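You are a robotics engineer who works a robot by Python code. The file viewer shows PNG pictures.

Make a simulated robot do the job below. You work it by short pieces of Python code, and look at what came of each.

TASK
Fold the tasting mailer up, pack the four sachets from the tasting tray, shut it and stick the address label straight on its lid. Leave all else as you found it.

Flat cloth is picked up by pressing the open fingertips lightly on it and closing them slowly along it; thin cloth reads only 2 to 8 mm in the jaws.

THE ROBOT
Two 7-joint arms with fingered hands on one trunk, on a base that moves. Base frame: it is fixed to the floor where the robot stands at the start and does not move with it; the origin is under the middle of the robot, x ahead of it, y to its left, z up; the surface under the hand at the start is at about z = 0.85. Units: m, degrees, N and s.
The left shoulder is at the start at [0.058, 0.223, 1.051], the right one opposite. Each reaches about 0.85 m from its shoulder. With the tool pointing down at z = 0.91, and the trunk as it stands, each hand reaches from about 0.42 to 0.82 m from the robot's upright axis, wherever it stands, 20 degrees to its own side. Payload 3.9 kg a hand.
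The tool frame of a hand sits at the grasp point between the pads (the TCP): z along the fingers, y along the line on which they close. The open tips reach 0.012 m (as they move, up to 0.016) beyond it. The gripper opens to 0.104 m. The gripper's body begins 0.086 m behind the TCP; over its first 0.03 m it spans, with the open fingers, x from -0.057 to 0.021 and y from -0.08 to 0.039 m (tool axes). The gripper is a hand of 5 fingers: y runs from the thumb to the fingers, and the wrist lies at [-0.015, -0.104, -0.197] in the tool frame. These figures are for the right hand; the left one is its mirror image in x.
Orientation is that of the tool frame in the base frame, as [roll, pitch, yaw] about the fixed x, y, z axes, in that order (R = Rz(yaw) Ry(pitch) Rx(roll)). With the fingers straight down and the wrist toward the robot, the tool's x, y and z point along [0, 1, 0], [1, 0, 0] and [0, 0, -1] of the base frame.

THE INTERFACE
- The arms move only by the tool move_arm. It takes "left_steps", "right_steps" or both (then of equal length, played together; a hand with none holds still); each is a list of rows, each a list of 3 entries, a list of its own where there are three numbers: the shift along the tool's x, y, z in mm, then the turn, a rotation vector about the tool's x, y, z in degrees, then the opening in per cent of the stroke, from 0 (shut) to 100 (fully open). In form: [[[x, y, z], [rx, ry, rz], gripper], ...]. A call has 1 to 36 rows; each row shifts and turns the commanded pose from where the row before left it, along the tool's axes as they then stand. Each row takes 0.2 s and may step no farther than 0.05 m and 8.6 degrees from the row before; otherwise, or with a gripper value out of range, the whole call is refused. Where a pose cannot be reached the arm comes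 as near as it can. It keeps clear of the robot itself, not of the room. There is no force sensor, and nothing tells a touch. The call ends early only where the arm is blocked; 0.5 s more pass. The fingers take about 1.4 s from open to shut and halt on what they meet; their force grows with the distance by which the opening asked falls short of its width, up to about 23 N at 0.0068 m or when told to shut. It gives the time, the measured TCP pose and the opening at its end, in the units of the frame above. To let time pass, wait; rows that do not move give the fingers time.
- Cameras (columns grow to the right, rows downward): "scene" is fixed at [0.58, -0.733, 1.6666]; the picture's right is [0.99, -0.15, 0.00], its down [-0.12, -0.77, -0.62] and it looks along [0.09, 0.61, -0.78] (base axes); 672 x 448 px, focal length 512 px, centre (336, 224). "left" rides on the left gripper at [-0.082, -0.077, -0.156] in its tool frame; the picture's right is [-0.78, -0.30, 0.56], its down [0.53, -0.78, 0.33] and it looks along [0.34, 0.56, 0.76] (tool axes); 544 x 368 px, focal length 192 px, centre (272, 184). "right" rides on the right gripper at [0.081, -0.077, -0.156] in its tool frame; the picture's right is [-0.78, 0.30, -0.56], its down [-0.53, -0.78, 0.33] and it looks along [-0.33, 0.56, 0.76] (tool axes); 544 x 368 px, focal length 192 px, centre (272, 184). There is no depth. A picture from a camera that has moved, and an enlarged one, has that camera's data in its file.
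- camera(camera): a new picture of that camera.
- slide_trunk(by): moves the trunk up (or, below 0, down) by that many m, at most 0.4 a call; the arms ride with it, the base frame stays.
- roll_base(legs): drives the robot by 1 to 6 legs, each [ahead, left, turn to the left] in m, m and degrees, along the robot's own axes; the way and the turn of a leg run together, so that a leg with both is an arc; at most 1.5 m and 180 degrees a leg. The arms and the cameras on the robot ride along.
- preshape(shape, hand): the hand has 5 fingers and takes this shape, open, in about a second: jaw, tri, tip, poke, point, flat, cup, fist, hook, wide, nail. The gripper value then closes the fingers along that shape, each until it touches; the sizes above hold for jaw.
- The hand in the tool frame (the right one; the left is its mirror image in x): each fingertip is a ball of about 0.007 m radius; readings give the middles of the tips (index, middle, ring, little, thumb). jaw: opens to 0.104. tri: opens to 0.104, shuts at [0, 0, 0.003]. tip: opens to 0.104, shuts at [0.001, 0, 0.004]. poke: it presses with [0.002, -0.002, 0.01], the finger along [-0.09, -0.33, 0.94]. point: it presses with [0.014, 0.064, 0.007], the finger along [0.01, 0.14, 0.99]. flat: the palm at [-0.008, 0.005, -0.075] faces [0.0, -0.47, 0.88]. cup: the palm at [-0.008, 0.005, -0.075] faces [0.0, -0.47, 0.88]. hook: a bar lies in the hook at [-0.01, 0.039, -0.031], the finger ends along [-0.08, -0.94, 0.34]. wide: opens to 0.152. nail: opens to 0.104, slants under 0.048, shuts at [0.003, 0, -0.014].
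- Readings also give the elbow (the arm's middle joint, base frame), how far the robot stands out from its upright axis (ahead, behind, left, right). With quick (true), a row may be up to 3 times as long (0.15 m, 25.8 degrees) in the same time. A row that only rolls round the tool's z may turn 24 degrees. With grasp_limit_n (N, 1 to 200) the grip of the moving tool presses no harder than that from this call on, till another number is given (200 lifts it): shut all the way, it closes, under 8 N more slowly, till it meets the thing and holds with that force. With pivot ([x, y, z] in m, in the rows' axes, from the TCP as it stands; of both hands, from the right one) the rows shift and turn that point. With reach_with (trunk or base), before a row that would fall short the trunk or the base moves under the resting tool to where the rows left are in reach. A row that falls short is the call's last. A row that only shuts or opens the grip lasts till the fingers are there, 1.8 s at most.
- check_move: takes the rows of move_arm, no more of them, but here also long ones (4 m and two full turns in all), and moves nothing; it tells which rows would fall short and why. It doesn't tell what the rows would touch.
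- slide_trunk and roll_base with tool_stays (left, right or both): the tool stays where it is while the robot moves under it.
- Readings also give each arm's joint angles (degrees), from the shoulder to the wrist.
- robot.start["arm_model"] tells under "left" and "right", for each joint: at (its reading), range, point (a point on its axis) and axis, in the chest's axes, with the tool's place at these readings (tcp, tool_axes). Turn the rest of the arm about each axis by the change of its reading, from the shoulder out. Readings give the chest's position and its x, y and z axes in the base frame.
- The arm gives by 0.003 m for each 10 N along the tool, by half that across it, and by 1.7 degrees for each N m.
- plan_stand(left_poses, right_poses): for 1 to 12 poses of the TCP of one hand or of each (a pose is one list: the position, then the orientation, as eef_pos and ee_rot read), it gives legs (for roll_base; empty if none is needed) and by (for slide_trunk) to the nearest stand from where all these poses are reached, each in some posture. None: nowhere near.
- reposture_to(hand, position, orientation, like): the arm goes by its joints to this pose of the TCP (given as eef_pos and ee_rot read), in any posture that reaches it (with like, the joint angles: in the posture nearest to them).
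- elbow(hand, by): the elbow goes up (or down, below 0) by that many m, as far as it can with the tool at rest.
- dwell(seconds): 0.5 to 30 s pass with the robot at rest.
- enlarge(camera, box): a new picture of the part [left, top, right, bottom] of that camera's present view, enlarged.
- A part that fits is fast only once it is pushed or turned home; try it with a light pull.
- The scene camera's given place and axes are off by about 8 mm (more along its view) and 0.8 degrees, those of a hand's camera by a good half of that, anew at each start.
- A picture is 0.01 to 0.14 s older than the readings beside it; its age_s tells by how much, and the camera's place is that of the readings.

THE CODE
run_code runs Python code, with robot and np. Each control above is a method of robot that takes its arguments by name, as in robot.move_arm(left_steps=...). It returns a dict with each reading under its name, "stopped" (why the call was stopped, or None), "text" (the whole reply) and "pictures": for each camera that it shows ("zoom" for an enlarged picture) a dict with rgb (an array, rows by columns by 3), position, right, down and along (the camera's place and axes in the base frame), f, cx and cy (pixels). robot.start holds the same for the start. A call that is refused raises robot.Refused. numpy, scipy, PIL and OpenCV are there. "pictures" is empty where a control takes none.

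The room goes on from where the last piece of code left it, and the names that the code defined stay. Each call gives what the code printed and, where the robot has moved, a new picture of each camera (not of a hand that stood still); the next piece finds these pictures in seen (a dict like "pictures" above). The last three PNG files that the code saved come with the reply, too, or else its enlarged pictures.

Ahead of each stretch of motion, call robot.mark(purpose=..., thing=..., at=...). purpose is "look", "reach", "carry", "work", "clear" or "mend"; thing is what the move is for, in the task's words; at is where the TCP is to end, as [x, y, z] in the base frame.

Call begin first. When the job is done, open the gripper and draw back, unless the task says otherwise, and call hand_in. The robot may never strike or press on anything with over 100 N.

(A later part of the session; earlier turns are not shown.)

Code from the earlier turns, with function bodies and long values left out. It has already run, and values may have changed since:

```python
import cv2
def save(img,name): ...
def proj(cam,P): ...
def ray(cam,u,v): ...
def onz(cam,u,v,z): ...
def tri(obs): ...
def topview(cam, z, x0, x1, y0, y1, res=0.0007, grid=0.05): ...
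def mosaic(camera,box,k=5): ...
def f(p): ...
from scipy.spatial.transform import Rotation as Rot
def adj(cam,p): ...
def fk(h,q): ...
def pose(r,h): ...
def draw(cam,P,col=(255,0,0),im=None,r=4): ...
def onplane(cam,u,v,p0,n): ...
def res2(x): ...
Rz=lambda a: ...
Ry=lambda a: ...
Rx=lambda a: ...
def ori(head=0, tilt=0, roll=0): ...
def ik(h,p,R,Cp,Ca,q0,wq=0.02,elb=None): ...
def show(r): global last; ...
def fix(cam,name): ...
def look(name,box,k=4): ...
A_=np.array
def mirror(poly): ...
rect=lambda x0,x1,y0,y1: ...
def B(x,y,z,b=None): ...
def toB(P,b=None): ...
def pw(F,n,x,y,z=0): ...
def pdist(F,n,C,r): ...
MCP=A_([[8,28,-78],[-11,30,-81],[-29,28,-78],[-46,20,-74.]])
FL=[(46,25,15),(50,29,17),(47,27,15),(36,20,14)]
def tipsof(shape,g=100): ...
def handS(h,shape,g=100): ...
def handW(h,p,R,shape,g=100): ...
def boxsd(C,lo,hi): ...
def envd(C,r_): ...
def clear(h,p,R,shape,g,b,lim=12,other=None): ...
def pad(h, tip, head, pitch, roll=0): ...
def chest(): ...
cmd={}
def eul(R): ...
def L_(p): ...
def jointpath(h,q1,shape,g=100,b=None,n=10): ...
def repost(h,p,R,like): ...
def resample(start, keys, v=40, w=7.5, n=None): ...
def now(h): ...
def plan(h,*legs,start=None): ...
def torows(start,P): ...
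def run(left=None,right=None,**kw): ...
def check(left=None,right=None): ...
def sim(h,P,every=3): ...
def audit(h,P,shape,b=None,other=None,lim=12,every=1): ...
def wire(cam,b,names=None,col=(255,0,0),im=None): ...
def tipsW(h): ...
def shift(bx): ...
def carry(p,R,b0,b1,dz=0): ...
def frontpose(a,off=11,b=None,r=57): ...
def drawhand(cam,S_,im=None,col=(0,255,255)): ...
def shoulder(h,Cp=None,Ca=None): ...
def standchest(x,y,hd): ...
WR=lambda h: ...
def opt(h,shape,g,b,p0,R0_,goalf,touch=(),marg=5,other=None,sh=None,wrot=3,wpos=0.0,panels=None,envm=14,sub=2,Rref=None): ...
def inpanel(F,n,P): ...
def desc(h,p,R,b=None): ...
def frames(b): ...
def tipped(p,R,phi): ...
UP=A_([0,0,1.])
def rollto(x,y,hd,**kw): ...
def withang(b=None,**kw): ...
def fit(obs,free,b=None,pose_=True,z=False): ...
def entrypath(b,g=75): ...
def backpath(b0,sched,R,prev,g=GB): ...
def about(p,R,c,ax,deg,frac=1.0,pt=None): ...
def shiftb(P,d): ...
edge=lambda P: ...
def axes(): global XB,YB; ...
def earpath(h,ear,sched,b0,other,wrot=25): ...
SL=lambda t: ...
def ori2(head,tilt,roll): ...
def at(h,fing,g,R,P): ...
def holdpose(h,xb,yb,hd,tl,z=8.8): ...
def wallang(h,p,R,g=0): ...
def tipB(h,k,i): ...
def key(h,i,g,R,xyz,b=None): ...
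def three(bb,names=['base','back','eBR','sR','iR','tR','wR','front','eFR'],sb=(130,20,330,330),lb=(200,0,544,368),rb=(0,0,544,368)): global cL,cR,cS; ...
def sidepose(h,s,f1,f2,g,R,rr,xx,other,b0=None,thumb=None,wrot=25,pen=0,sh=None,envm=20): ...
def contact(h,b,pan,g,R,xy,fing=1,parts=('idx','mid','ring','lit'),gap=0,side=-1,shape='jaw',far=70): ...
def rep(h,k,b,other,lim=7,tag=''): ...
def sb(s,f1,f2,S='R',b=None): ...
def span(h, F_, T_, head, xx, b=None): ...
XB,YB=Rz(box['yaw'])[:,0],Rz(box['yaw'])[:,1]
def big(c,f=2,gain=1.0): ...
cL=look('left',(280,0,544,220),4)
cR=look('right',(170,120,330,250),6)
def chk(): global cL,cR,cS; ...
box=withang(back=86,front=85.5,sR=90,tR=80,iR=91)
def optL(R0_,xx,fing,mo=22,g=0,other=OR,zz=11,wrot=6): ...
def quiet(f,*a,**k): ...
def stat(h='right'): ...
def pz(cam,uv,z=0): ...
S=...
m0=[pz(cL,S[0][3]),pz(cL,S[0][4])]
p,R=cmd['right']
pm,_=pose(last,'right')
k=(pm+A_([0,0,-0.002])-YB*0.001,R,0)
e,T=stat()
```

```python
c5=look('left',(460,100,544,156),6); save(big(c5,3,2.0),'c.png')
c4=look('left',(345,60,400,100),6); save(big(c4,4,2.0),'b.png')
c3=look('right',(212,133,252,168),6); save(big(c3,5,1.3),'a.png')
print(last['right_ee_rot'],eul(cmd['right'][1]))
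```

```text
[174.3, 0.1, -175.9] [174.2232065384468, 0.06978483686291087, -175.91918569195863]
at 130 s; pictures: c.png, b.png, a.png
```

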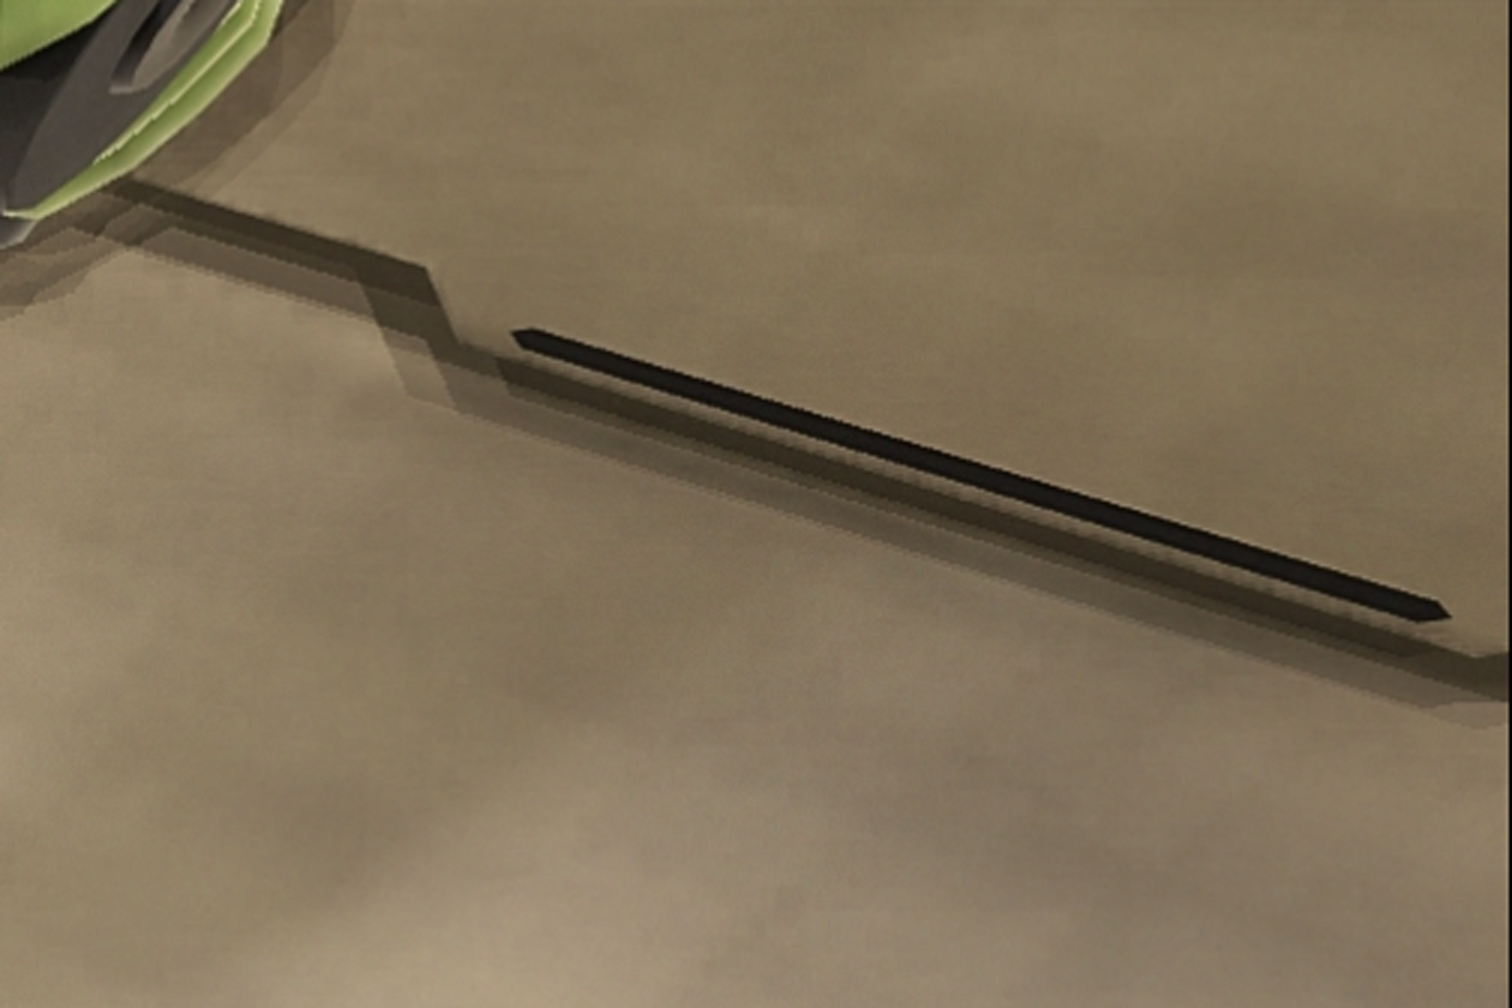

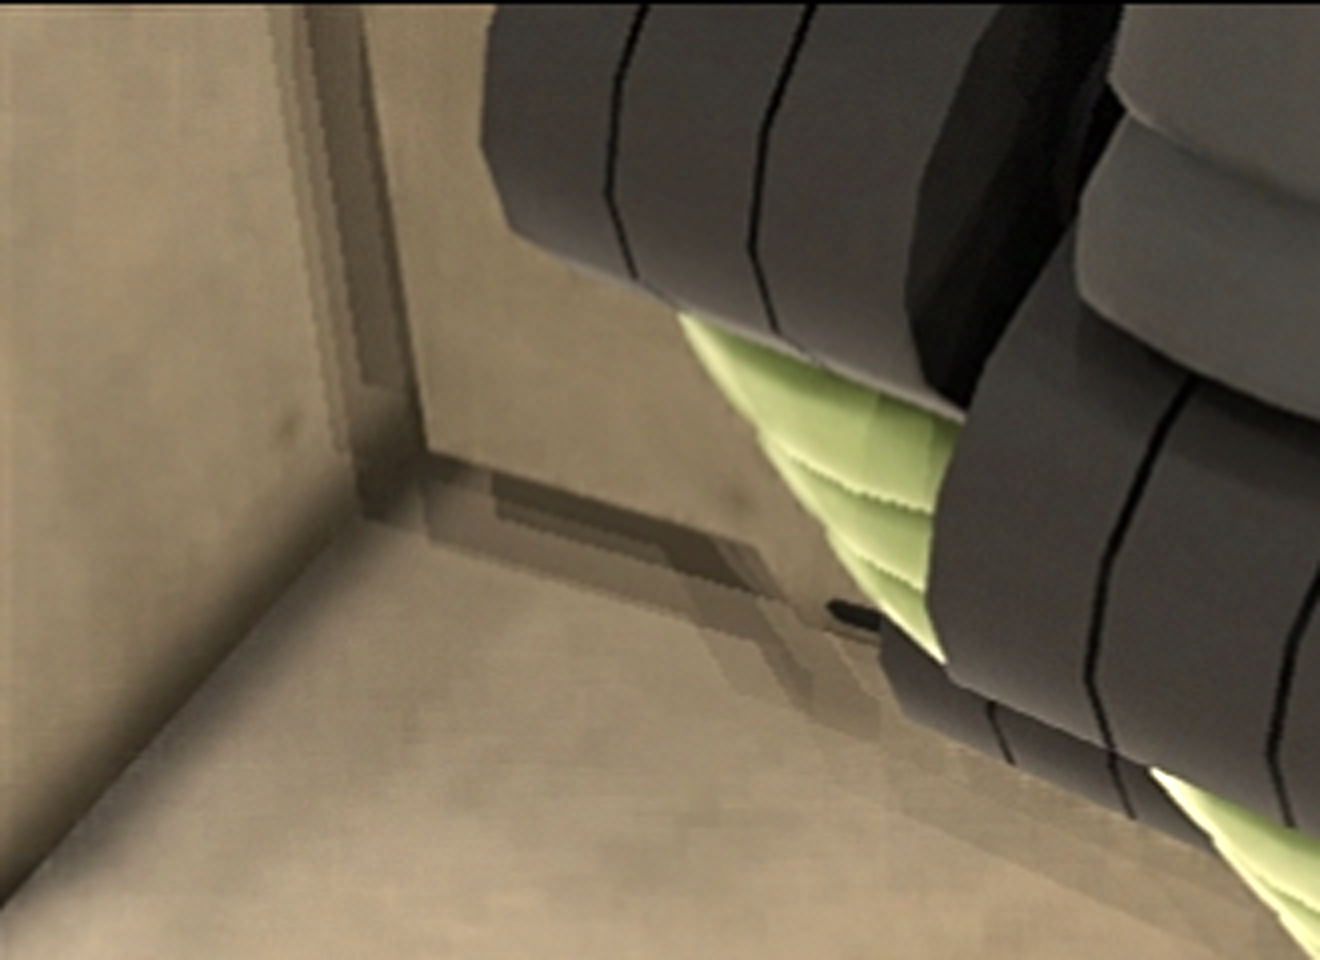

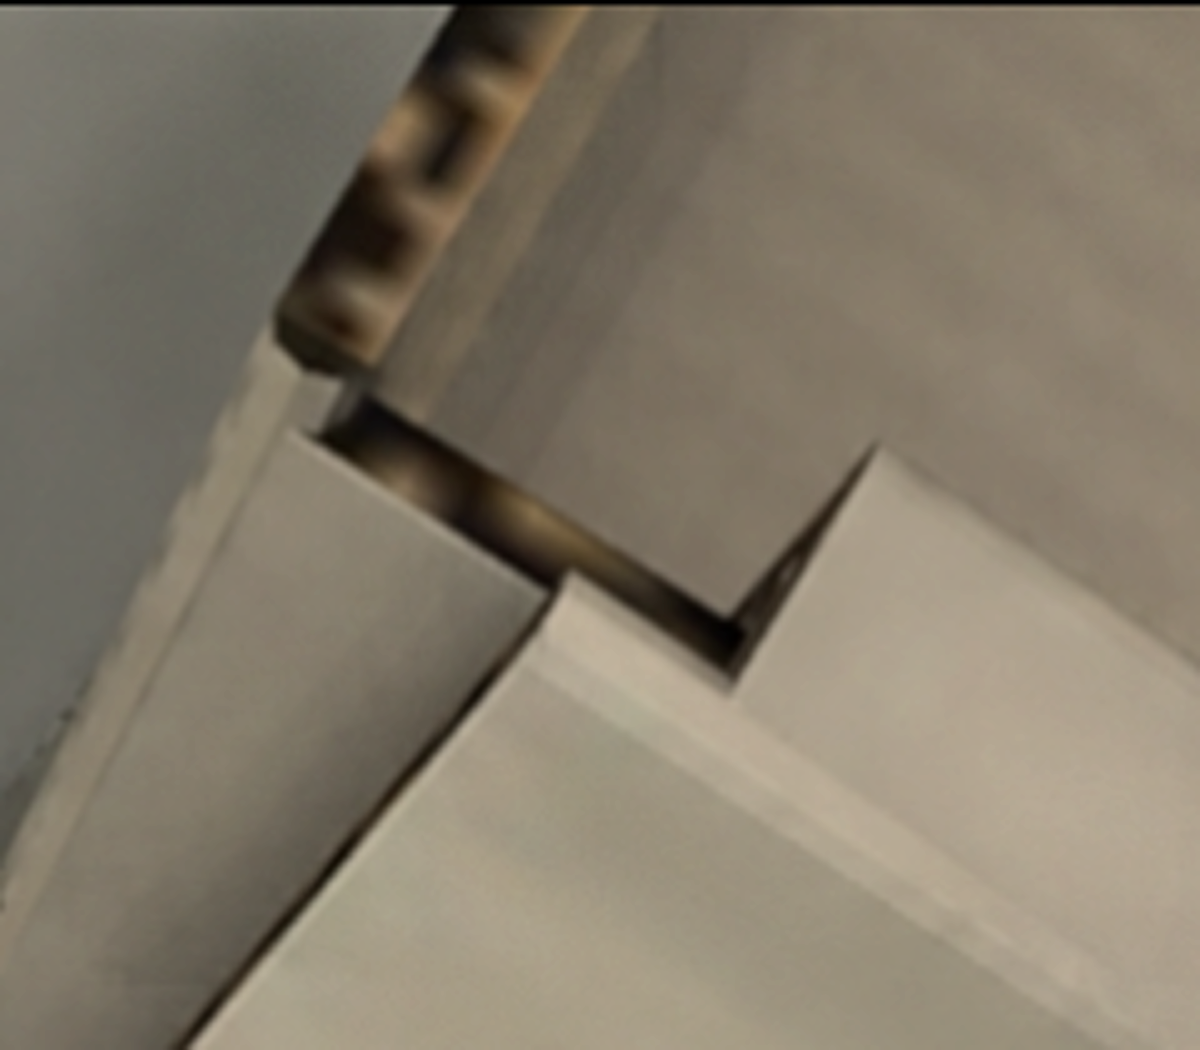

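```python
box['c']=box['c']-YB*0.0065
def edgefit(im,p0,p1,half=14,n=14):
    g=cv2.GaussianBlur(im.astype(np.float32).mean(2),(0,0),2); p0=A_(p0,float); p1=A_(p1,float); d=(p1-p0)/np.linalg.norm(p1-p0); nn=A_([-d[1],d[0]]); P=[]
    for s in np.linspace(0.12,0.88,n):
        c=p0+(p1-p0)*s; t=np.arange(-half,half+.01,0.5); xy=c+t[:,None]*nn
        v=cv2.remap(g,xy[:,0].astype(np.float32)[None],xy[:,1].astype(np.float32)[None],cv2.INTER_LINEAR)[0]; gr=np.abs(np.gradient(v)); w=np.maximum(gr-gr.max()*0.6,0); P.append(c+nn*(t*w).sum()/w.sum())
    P=A_(P); m=P.mean(0); u=np.linalg.svd(P-m)[2][0]; u*=np.sign(u@d); L=np.linalg.norm(p1-p0)/2
    return m-u*L,m+u*L,np.abs((P-m)@A_([-u[1],u[0]])).std()
def nrm(cam,a,b,f): n=np.cross(ray(cam,*(a/f)),ray(cam,*(b/f))); return n/np.linalg.norm(n)
im=big(c3,5,1.3)
a,b_,s=edgefit(im,(730,690),(880,442),10); nE=nrm(c3,a,b_,5); print(s)
a,b_,s=edgefit(im,(900,455),(1195,665),14); nX=nrm(c3,a,b_,5); print(s)
Xd=np.cross(nX,UP); Xd/=np.linalg.norm(Xd); Xd*=np.sign(Xd@XB); print('x axis yaw from strip edge',np.degrees(np.arctan2(Xd[1],Xd[0])))
for X_ in(XB,Xd):
    d=np.cross(nE,X_); d*=np.sign(d@YB); print('right cam alpha',np.degrees(np.arctan2(d[2],d@YB)))
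c1=look('scene',(148,214,178,244),6); c2=look('scene',(228,198,258,228),6); i1=big(c1,4,1.3); i2=big(c2,4,1.3)
a,b_,s=edgefit(i1,(299,297),(310,378),8); n1=nrm(c1,a,b_,4); print(a,b_,s)
a,b_,s=edgefit(i2,(386,296),(399,372),6); n2=nrm(c2,a,b_,4); print(a,b_,s)
d=np.cross(n1,XB); d*=np.sign(d@YB); print('scene alpha',np.degrees(np.arctan2(d[2],d@YB)))
d=np.cross(n1,nE); d*=np.sign(d@YB); print('two cams',np.degrees(np.arctan2(d[2],d@YB)),np.degrees(np.arctan2(d@XB,d@YB)))
save(np.hstack([i1,i2]),'a.png')
```

```text
0.3549225599243482
0.622951348560093
x axis yaw from strip edge 6.345081254319128
right cam alpha 26.804652989381097
right cam alpha 28.46293164746808
[296.8394 297.3063] [309.8608 378.006 ] 0.25850204492915935
[388.9052 295.5049] [401.1763 371.6259] 1.051363587266488
scene alpha 23.197708256235188
two cams 24.791750031194262 0.31204478809963365
at 130 s; pictures: a.png
```

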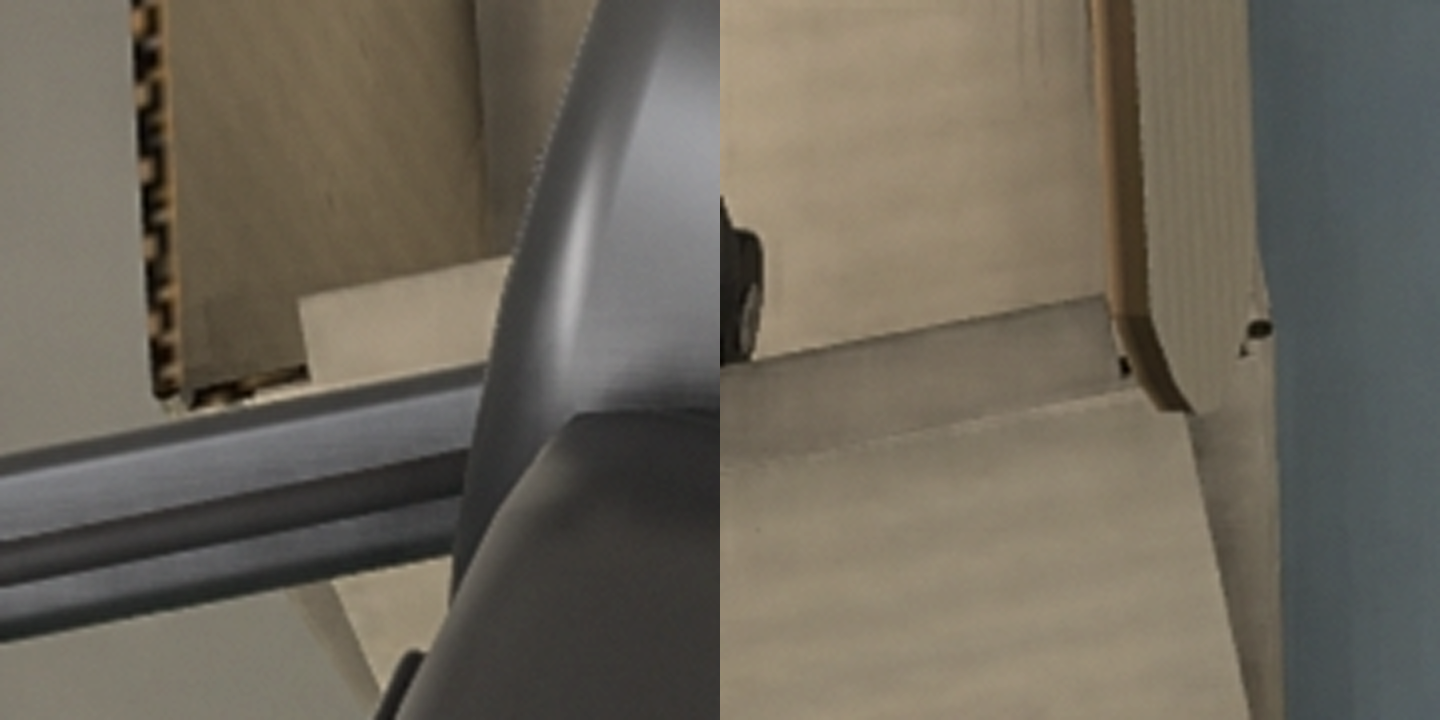

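```python
k,x=span('right',(-88,15),(-132,15),88,4); print(x)
robot.mark(purpose='work',thing='right inner flap of the mailer',at=L_(k[0]))
PO=plan('right',([k],4,2))+[k]*2
quiet(run,right=PO); e,T=stat()
chk()
```

```text
[33.9039  3.6068]
t 132.1 err [-0.6  1.2  3. ] other [ 0.4 -0.7  8. ] w 0.0363 tips y [ -84.   -82.1  -84.9  -83.4 -134.9] z [17.2 17.6 21.3 33.7 15.5] tool y [ 24.8  27.3  25.4  28.2 -25.9]
[[-13.3, -84.0, 17.2], [2.5, -82.1, 17.6], [21.5, -84.9, 21.3], [36.1, -83.4, 33.7], [-8.1, -134.9, 15.5]]
at 132 s; pictures: scene, right, c.png, a.png, b.png
```

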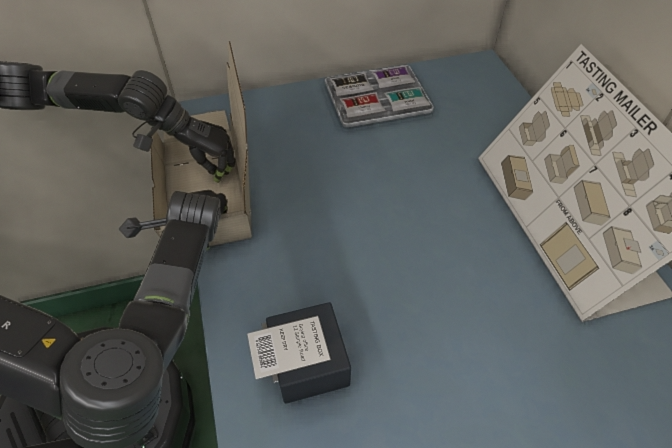

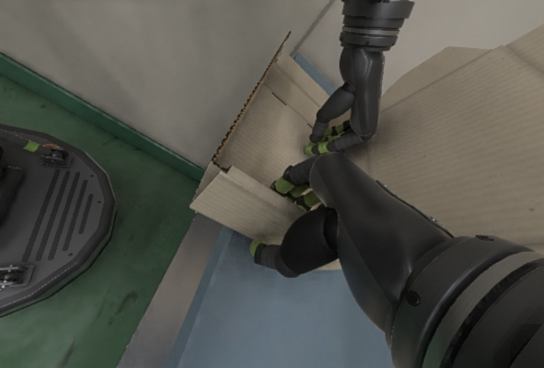

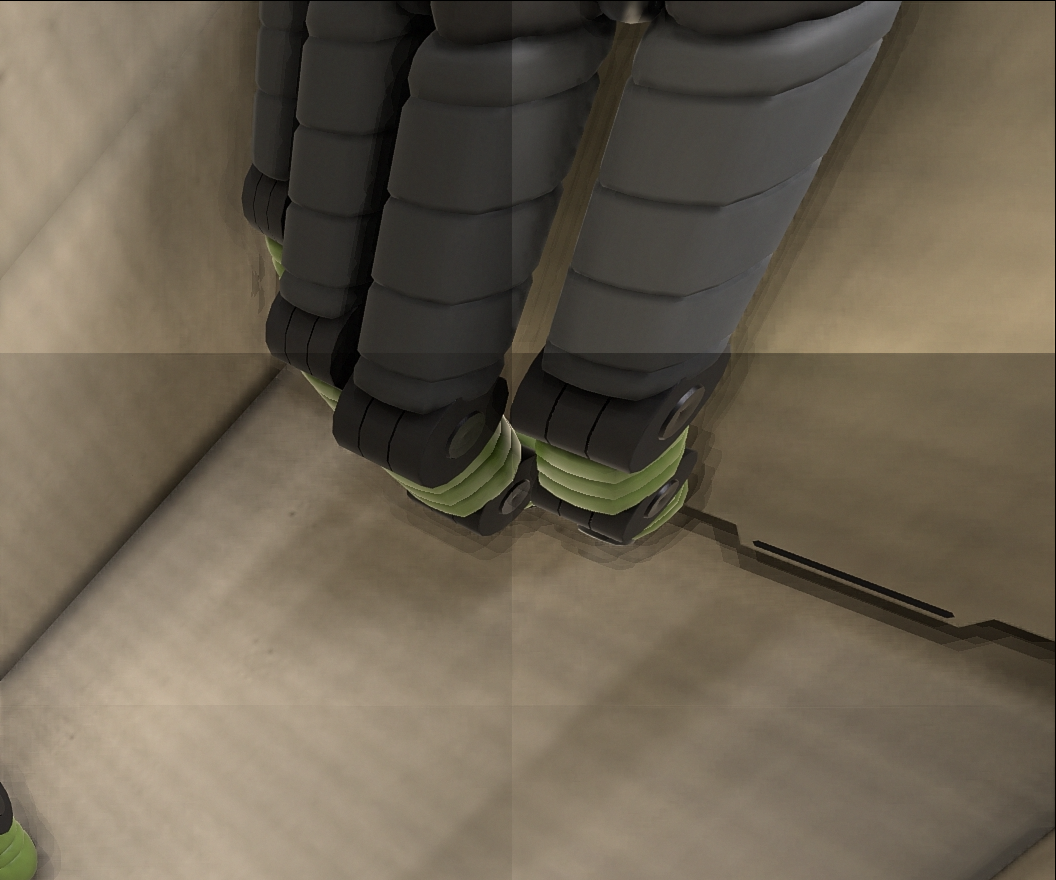

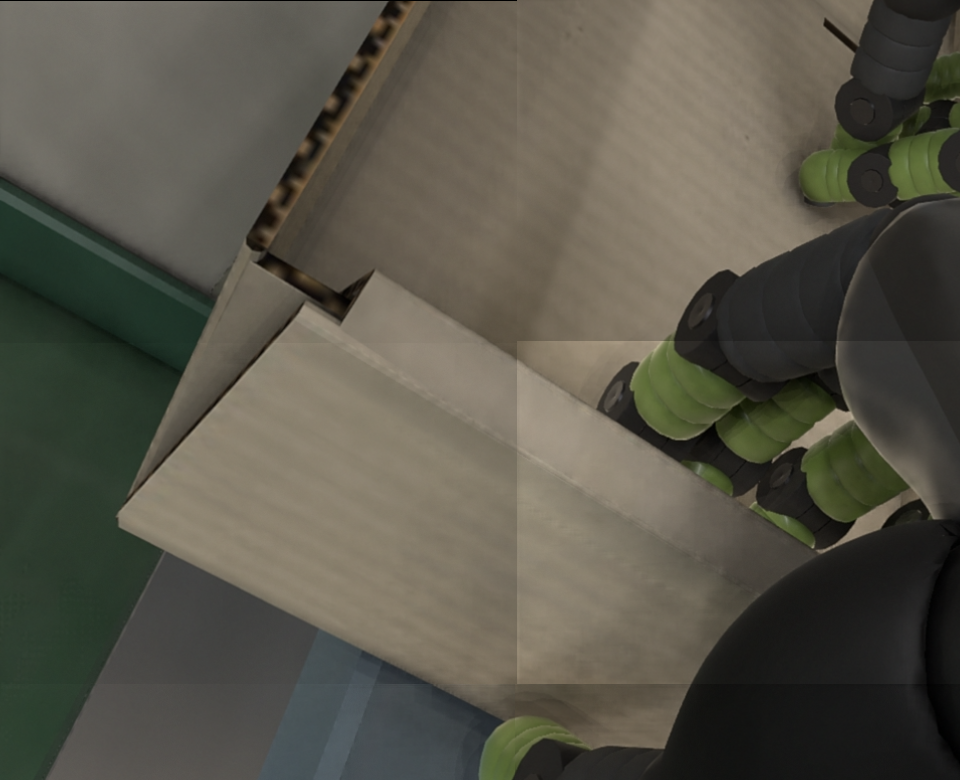

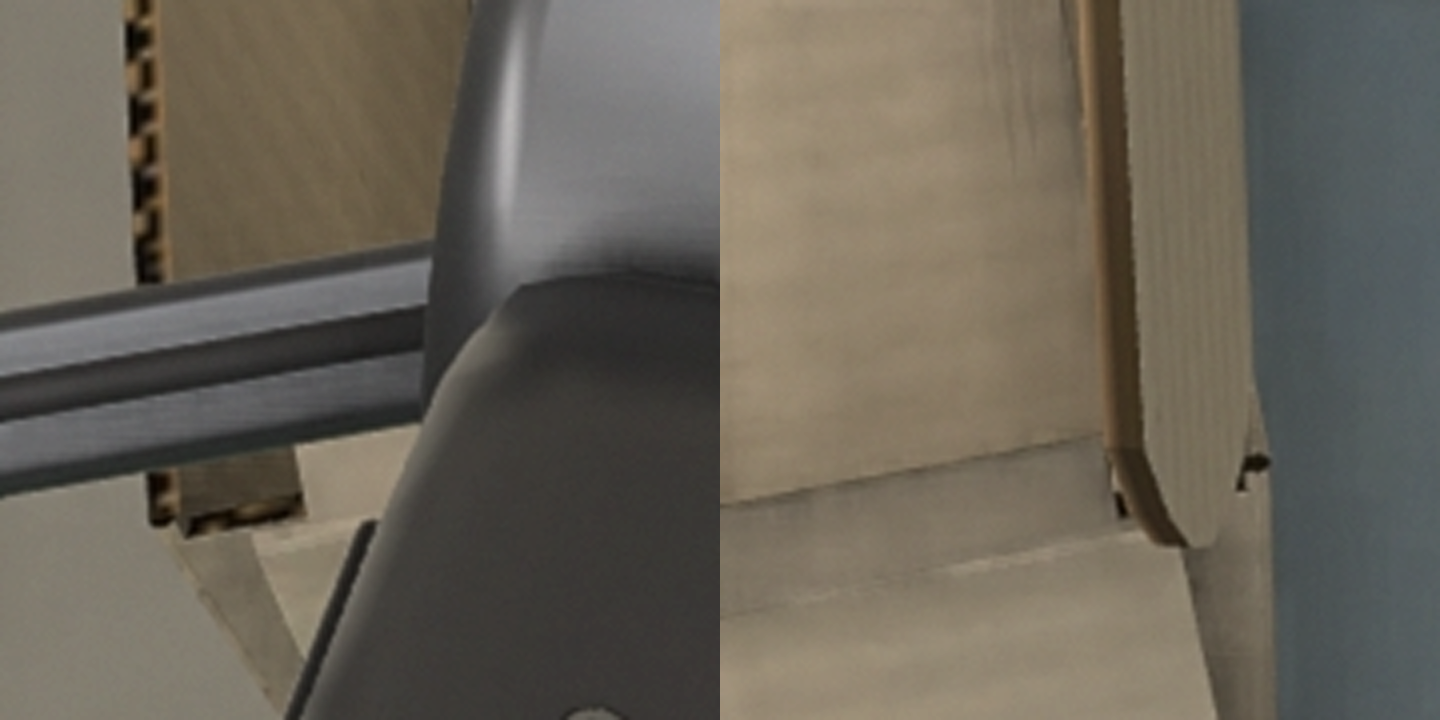

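```python
c3=look('right',(205,148,245,183),6); im=big(c3,5,1.3); save(im,'a.png')
cS=look('scene',(130,20,330,330),3); save(wire(cS,withang(tR=65,iR=96),['base','back','front','sR','lid','sL','iL','eFL']),'b.png')
print('tab',pz(cL,(742,543)),pz(cL,(960,625)))
```

```text
tab [-27.3339 -91.912    0.    ] [-55.5673 -91.7768   0.    ]
at 132 s; pictures: a.png, b.png
```

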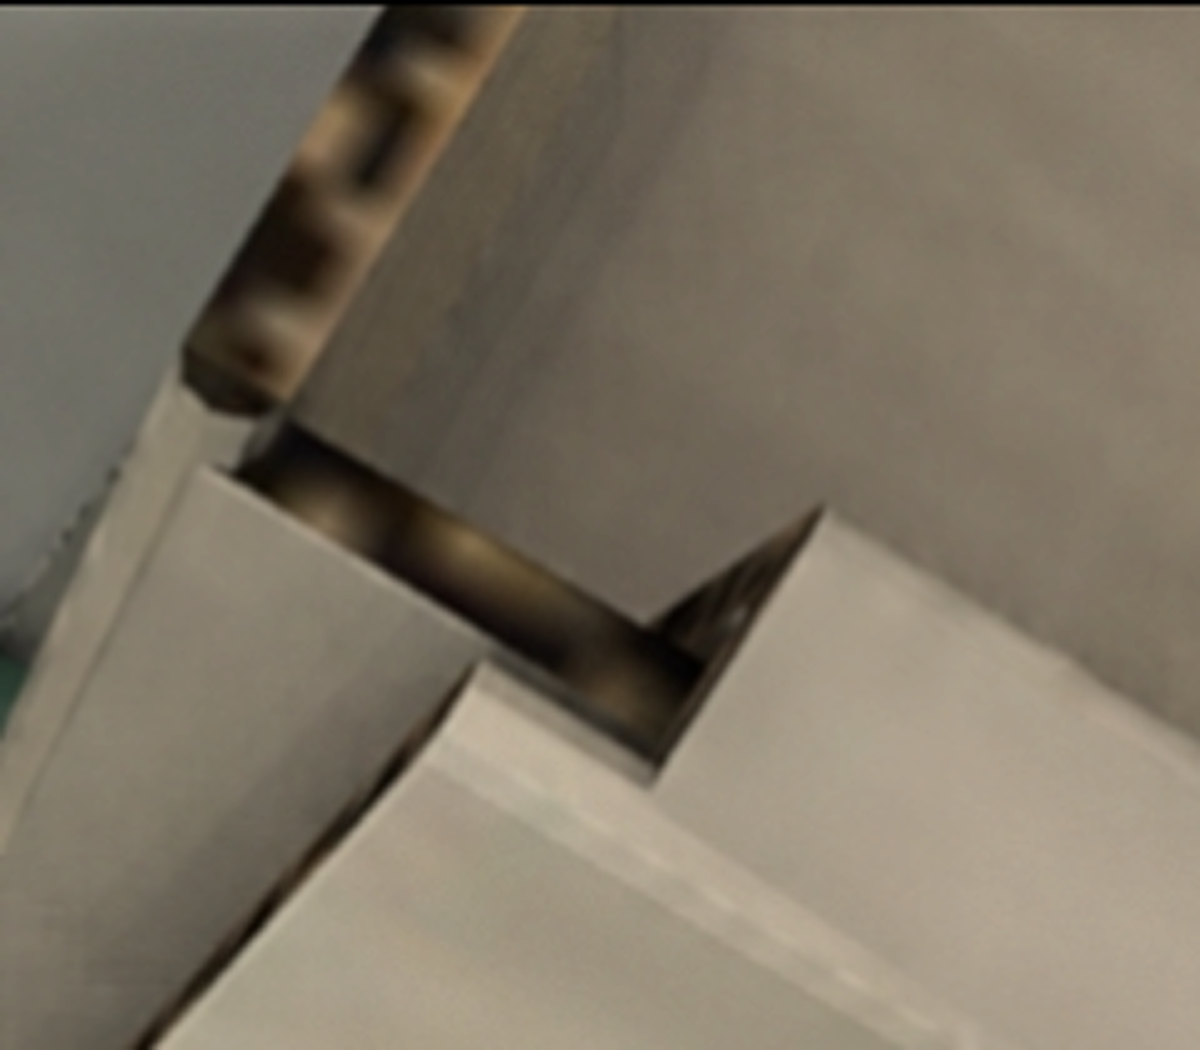

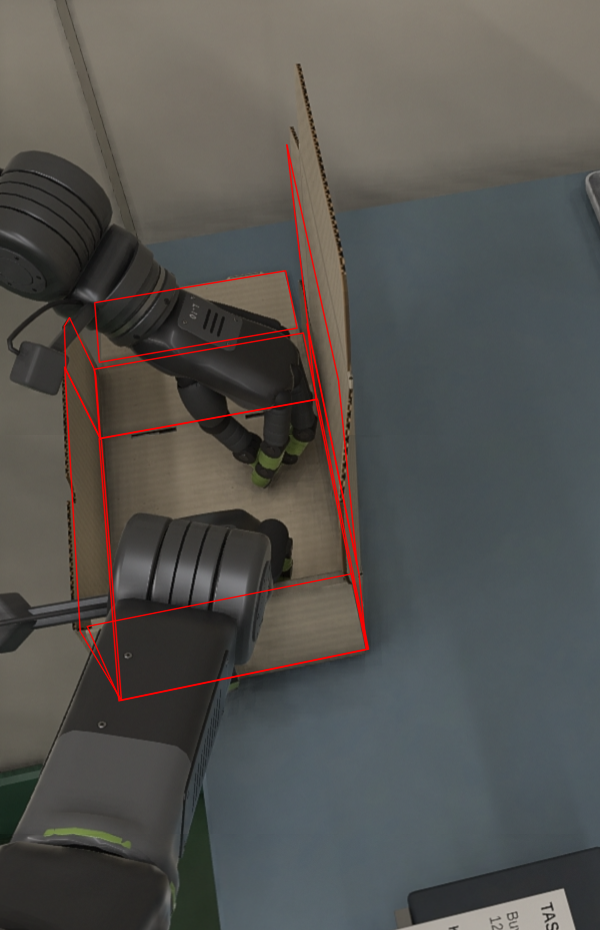

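```python
print(MCP,FL)
bb=withang(tR=65,iR=102,back=86.5,front=86)
F=frames(bb); print('corner',toB(pw(F,'iR',0,-207,-1.3)))
OL=handW('left',*pose(last,'left'),'jaw',0)
def rolled(head,tilt,roll,g,mid):
    return key('right',1,g,ori2(head,tilt,roll),mid)
for head,tilt,roll in [(84,6,12),(84,6,18),(80,8,18),(75,8,22),(84,6,-18)]:
    k=rolled(head,tilt,roll,28,(-42,-93,20)); print((head,tilt,roll),desc('right',k[0],k[1]),[tipB('right',k,i).round().tolist() for i in range(5)],'\n    ',clear('right',k[0],k[1],'jaw',28,bb,12,OL))
    q,e,J=ik('right',k[0],k[1],*chest(),A_(last['right_joint angles'])); print('    ',q.round(),round(e,1),J[3].round(2))
```

```text
[[  8.  28. -78.]
 [-11.  30. -81.]
 [-29.  28. -78.]
 [-46.  20. -74.]] [(46, 25, 15), (50, 29, 17), (47, 27, 15), (36, 20, 14)]
corner [  -0.     -114.8892   79.4508]
(84, 6, 12) axis head 97 pitch 46 z [-0.19  0.13 -0.97] x [-0.97  0.1   0.21] wrist [ 0.424 -0.232  1.054] [[-59.0, -93.0, 24.0], [-42.0, -93.0, 20.0], [-25.0, -95.0, 20.0], [-6.0, -98.0, 31.0], [-57.0, -129.0, 21.0]] 
     eFR:thT -0(-102,-146) | sR:thT -2(-57,-145) | tR:palm 2(3,-219) | iR:litT -2(-6,-259) | table:ringT 15
     [ 68.  63. -89. 113. -83.  36. 161.] 0.0 [ 0.36 -0.52  1.13]
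(84, 6, 18) axis head 102 pitch 44 z [-0.29  0.14 -0.95] x [-0.95  0.1   0.31] wrist [ 0.442 -0.232  1.048] [[-59.0, -93.0, 25.0], [-42.0, -93.0, 20.0], [-25.0, -95.0, 18.0], [-5.0, -98.0, 27.0], [-56.0, -129.0, 22.0]] 
     base:ringT 11(-25,-95) | eFR:thT -0(-103,-147) | eBR:lit1 11(155,-194) | sR:thT -2(-56,-146) | tR:palm -4(11,-216) | iR:palm -3(11,-194) | table:ringT 13
     [ 66.  62. -86. 108. -73.  40. 155.] 0.0 [ 0.36 -0.51  1.13]
(80, 8, 18) axis head 97 pitch 42 z [-0.28  0.19 -0.94] x [-0.94  0.17  0.31] wrist [ 0.43  -0.242  1.044] [[-59.0, -92.0, 25.0], [-42.0, -93.0, 20.0], [-25.0, -96.0, 18.0], [-6.0, -101.0, 27.0], [-59.0, -128.0, 21.0]] 
     base:ringT 11(-25,-96) | eFR:thT -2(-102,-144) | eBR:lit1 7(155,-195) | sR:thT -4(-59,-145) | tR:lit1 -6(13,-211) | iR:lit1 -7(13,-205) | table:ringT 13
     [ 65.  64. -87. 111. -76.  34. 160.] 0.0 [ 0.36 -0.52  1.13]
(75, 8, 22) axis head 96 pitch 41 z [-0.32  0.23 -0.92] x [-0.9   0.24  0.37] wrist [ 0.428 -0.248  1.039] [[-58.0, -91.0, 27.0], [-42.0, -93.0, 20.0], [-26.0, -98.0, 17.0], [-7.0, -104.0, 24.0], [-62.0, -127.0, 22.0]] 
     base:ringT 9(-26,-98) | front:thT 12(-103,-127) | eFR:thT -3(-103,-141) | eBR:lit1 1(151,-192) | sR:lit1 -7(15,-202) | tR:lit1 -10(15,-204) | iR:lit1 -10(14,-214) | table:ringT 12
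     [ 64.  65. -88. 111. -76.  31. 165.] 0.0 [ 0.36 -0.53  1.13]
(84, 6, -18) axis head 66 pitch 44 z [ 0.32  0.07 -0.95] x [-0.95  0.1  -0.31] wrist [ 0.327 -0.232  1.051] [[-59.0, -93.0, 15.0], [-42.0, -93.0, 20.0], [-27.0, -95.0, 28.0], [-16.0, -97.0, 47.0], [-56.0, -130.0, 16.0]] 
     base:idxT 7(-59,-93) | front:idx1 -3(-156,-84) | eFR:thT -0(-96,-147) | sR:thT -2(-56,-139) | tR:palm 6(-85,-223) | iR:idxT -1(-59,-275) | table:midT 16
     [  19.   53.  -39.  130. -139.   56.  170.] 0.0 [ 0.28 -0.53  1.01]
at 132 s; pictures: none, as the robot has not moved
```

```python
k1=rolled(86,5,9,36,(-20,-87,24)); k2=rolled(86,5,18,35,(-40,-89,31)); k3=rolled(86,5,18,31,(-40,-92,24))
for k in(k1,k2,k3): rep('right',k,withang(tR=65,iR=98),OL,lim=10)
PO=plan('right',([k1,k2],12,4.5),([k3],4,3))
PLh=[(cmd['left'][0]+A_([0,0,-0.004]),cmd['left'][1],0)]
robot.mark(purpose='work',thing='rolled top of the right side wall',at=L_(k3[0]))
quiet(run,right=PO,left=PLh); e,T=stat()
def rerr(h='right'): return (np.degrees(Rot.from_matrix(pose(last,h)[1]@cmd[h][1].T).as_rotvec())@Rz(box['yaw'])).round(1)
print(rerr())
for i in range(4):
    if e[2]>5.5 or T[:3,2].min()<11: break
    quiet(run,right=[(cmd['right'][0]+A_([0,0,-0.004])-YB*0.0007,cmd['right'][1],30)]); e,T=stat(); print(rerr())
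def chk():
    global cL,cR,cS
    cL=look('left',(280,0,544,220),4); save(np.clip(cL['rgb'].astype(float)*1.5,0,255).astype(np.uint8),'c.png')
    cR=look('right',(170,100,370,260),5); save(cR['rgb'],'a.png')
    cS=look('scene',(140,160,270,260),6); save(wire(cS,box,['sR','front','back']),'b.png')
chk()
```

```text
mid [-20. -87.  24.] th [ -34. -133.   24.] wr [ 0.44 -0.22  1.06] d 0.40 | eFR:thT 3(-103,-169) | sR:thT 1(-34,-148) | tR:palm 9(21,-226) | iR:ringT 2(-3,-267)
 mid [-40. -89.  31.] th [ -54. -134.   33.] wr [ 0.45 -0.23  1.06] d 0.41 | eFR:thT 4(-113,-150) | sR:thT 2(-54,-157) | tR:palm 8(13,-223) | iR:ringT 1(-23,-262)
 mid [-40. -92.  24.] th [ -53. -132.   27.] wr [ 0.45 -0.23  1.05] d 0.41 | eFR:thT 2(-107,-150) | sR:thT 0(-53,-150) | tR:palm 1(13,-220) | iR:ringT -4(-23,-268)
t 134.5 err [-0.4  1.2  3. ] other [ 0.8 -1.  11.8] w 0.0332 tips y [ -87.9  -88.7  -89.3  -89.5 -134.7] z [31.6 26.5 25.1 32.5 26.7] tool y [ 22.9  23.2  24.2  26.3 -23.9]
[-0.  -0.  -0.1]
t 135.2 err [-0.4  2.1  3.3] other [ 0.7 -1.  11.8] w 0.0322 tips y [ -87.7  -88.5  -89.9  -89.3 -134.5] z [27.9 22.8 21.1 28.8 23. ] tool y [ 22.9  23.2  23.4  26.3 -23.9]
[-0.  -0.  -0.1]
t 135.8 err [-0.6  2.2  1.6] other [ 0.8 -1.  11.8] w 0.0322 tips y [ -88.2  -91.3  -90.4  -89.9 -135.1] z [22.2 18.1 15.5 23.2 17.3] tool y [ 22.9  21.   23.4  26.3 -23.9]
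[-0.  -0.1 -0.1]
t 136.2 err [0.6 2.7 2.5] other [ 0.8 -1.  11.8] w 0.0322 tips y [ -88.5  -91.5  -90.7  -90.2 -135.3] z [19.1 15.  12.3 20.1 14.2] tool y [ 22.9  21.   23.4  26.3 -23.9]
[-0.1 -0.1 -0.1]
t 136.9 err [0.5 3.9 4.3] other [ 0.7 -0.9 11.8] w 0.0321 tips y [ -88.   -90.9  -90.1  -89.4 -134.8] z [16.9 12.8 10.3 18.2 12. ] tool y [ 22.9  21.   23.4  26.3 -23.9]
[-0.1 -0.5  0.2]
at 137 s; pictures: scene, right, c.png, a.png, b.png
```

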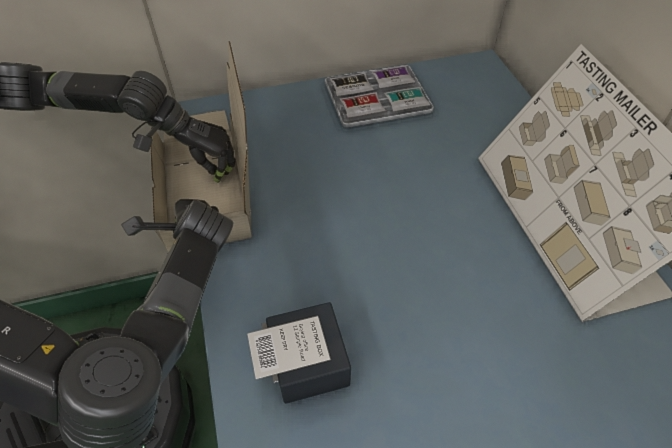

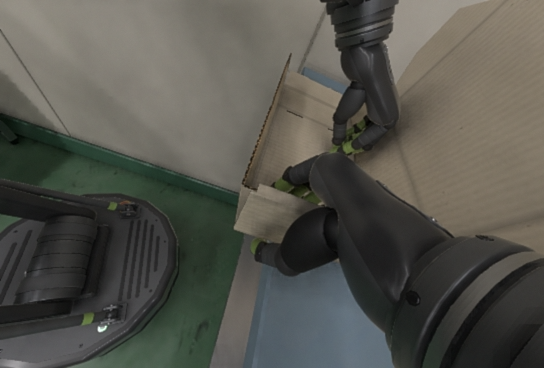

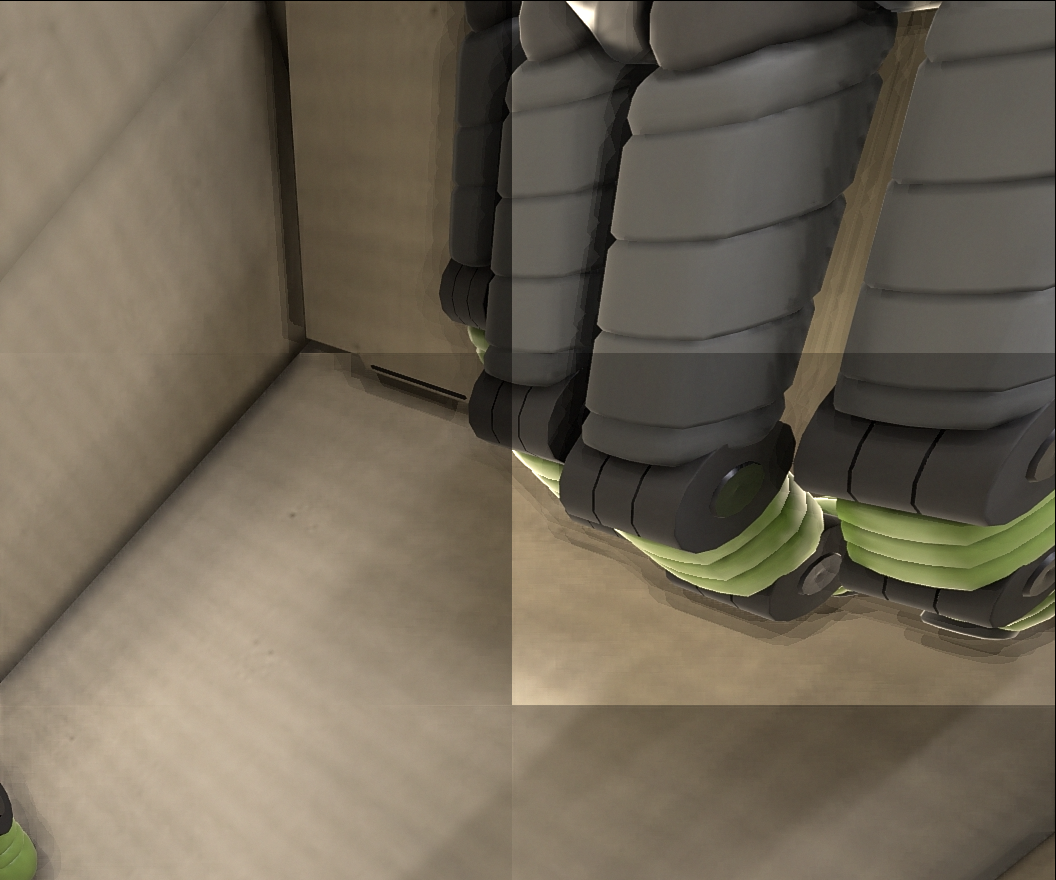

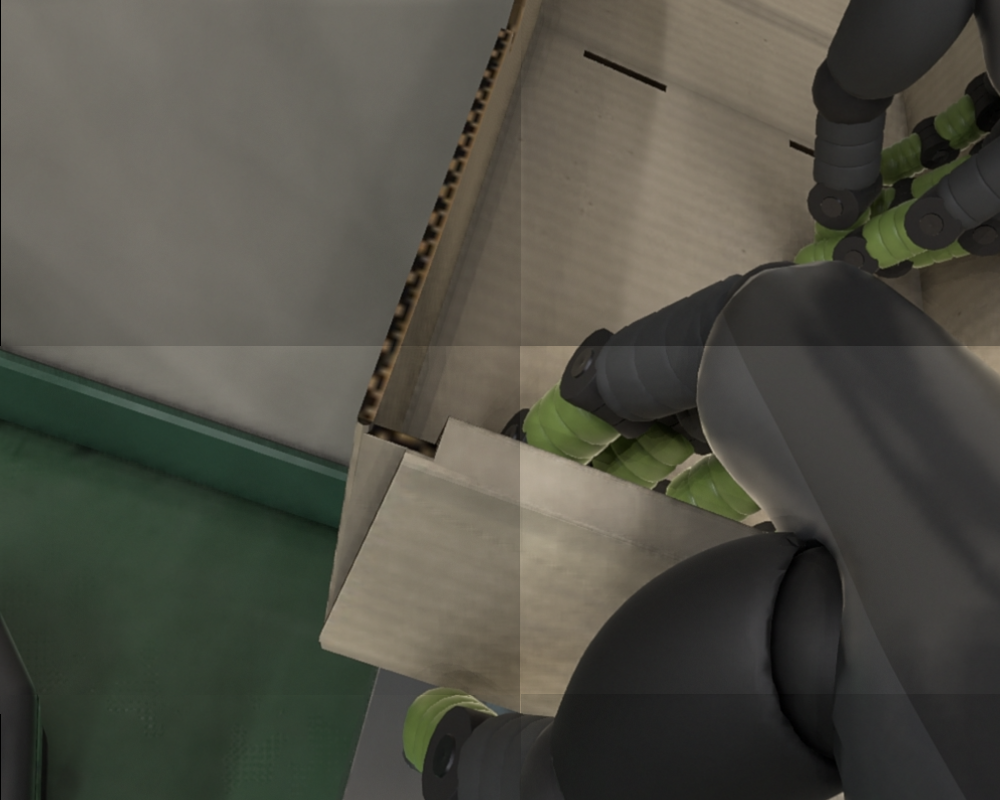

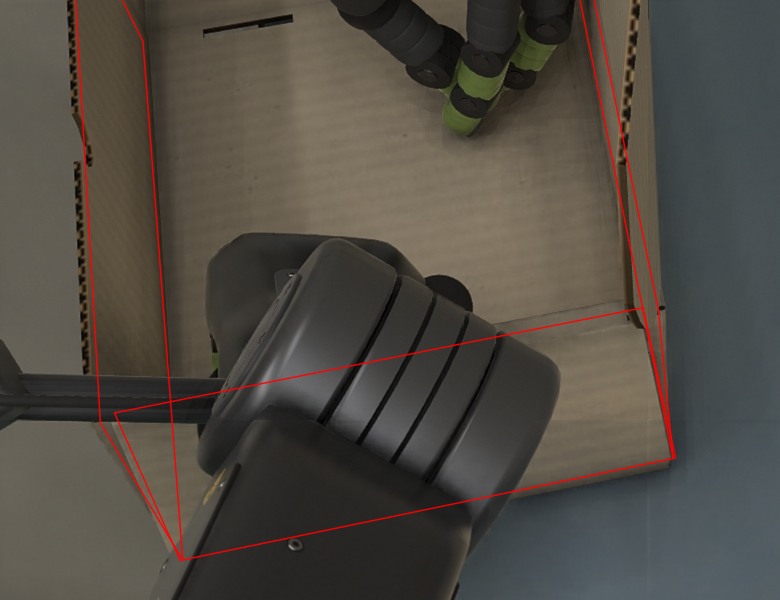

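```python
pm,Rm=pose(last,'right'); p0,R0c=cmd['right']; tipc=B(-25,-100,10)
def press(F,extra,g):
    p,R=about(p0,R0c,tipc,YB,extra)
    R=Rot.from_rotvec(YB*np.radians(1.7*F*0.05)).as_matrix()@R
    return (p+A_([0,0,-0.0003*F+0.002]),R,g)
def corner():
    c=look('left',(340,60,400,110),6); return c
ims=[big(corner(),1.3,2)]
robot.mark(purpose='work',thing='rolled top of the right side wall',at=L_(pm))
for F_,ex in[(20,2),(35,3),(48,3.5)]:
    quiet(run,right=plan('right',([press(F_,ex,23)],4,2.5))+[press(F_,ex,23)]); e,T=stat(); print(rerr(),last['stopped']); ims.append(big(corner(),1.3,2))
    if last['stopped']: break
chk()
save(np.vstack([np.hstack(ims[:2]),np.hstack((ims+ims)[2:4])]),'b.png')
```

```text
t 138.0 err [1.1 1.3 8.1] other [ 0.5 -0.9 11.8] w 0.0213 tips y [ -99.2  -97.7  -96.5 -100.1 -130. ] z [18.1 12.5 10.3 16.6 14.7] tool y [ 14.3  16.7  19.2  17.7 -16.3]
[-0.7 -2.3  0.8] None
t 139.3 err [ 0.6  4.8 12.4] other [ 0.2 -0.7 11.9] w 0.0238 tips y [ -93.   -93.2  -94.1  -96.  -129. ] z [18.2 13.2 10.  15.5 13.7] tool y [ 17.1  17.9  18.2  18.3 -18.8]
[-0.3 -3.1  0.6] None
t 140.3 err [ 0.9  5.7 15.4] other [-0.1 -0.7 12. ] w 0.0259 tips y [ -89.5  -92.2  -94.2  -95.5 -129.6] z [18.6 12.6  9.1 14.6 13.4] tool y [ 19.7  17.9  17.1  17.8 -20.4]
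[ 0.1 -4.3  0.7] None
at 140 s; pictures: scene, right, c.png, a.png, b.png
```

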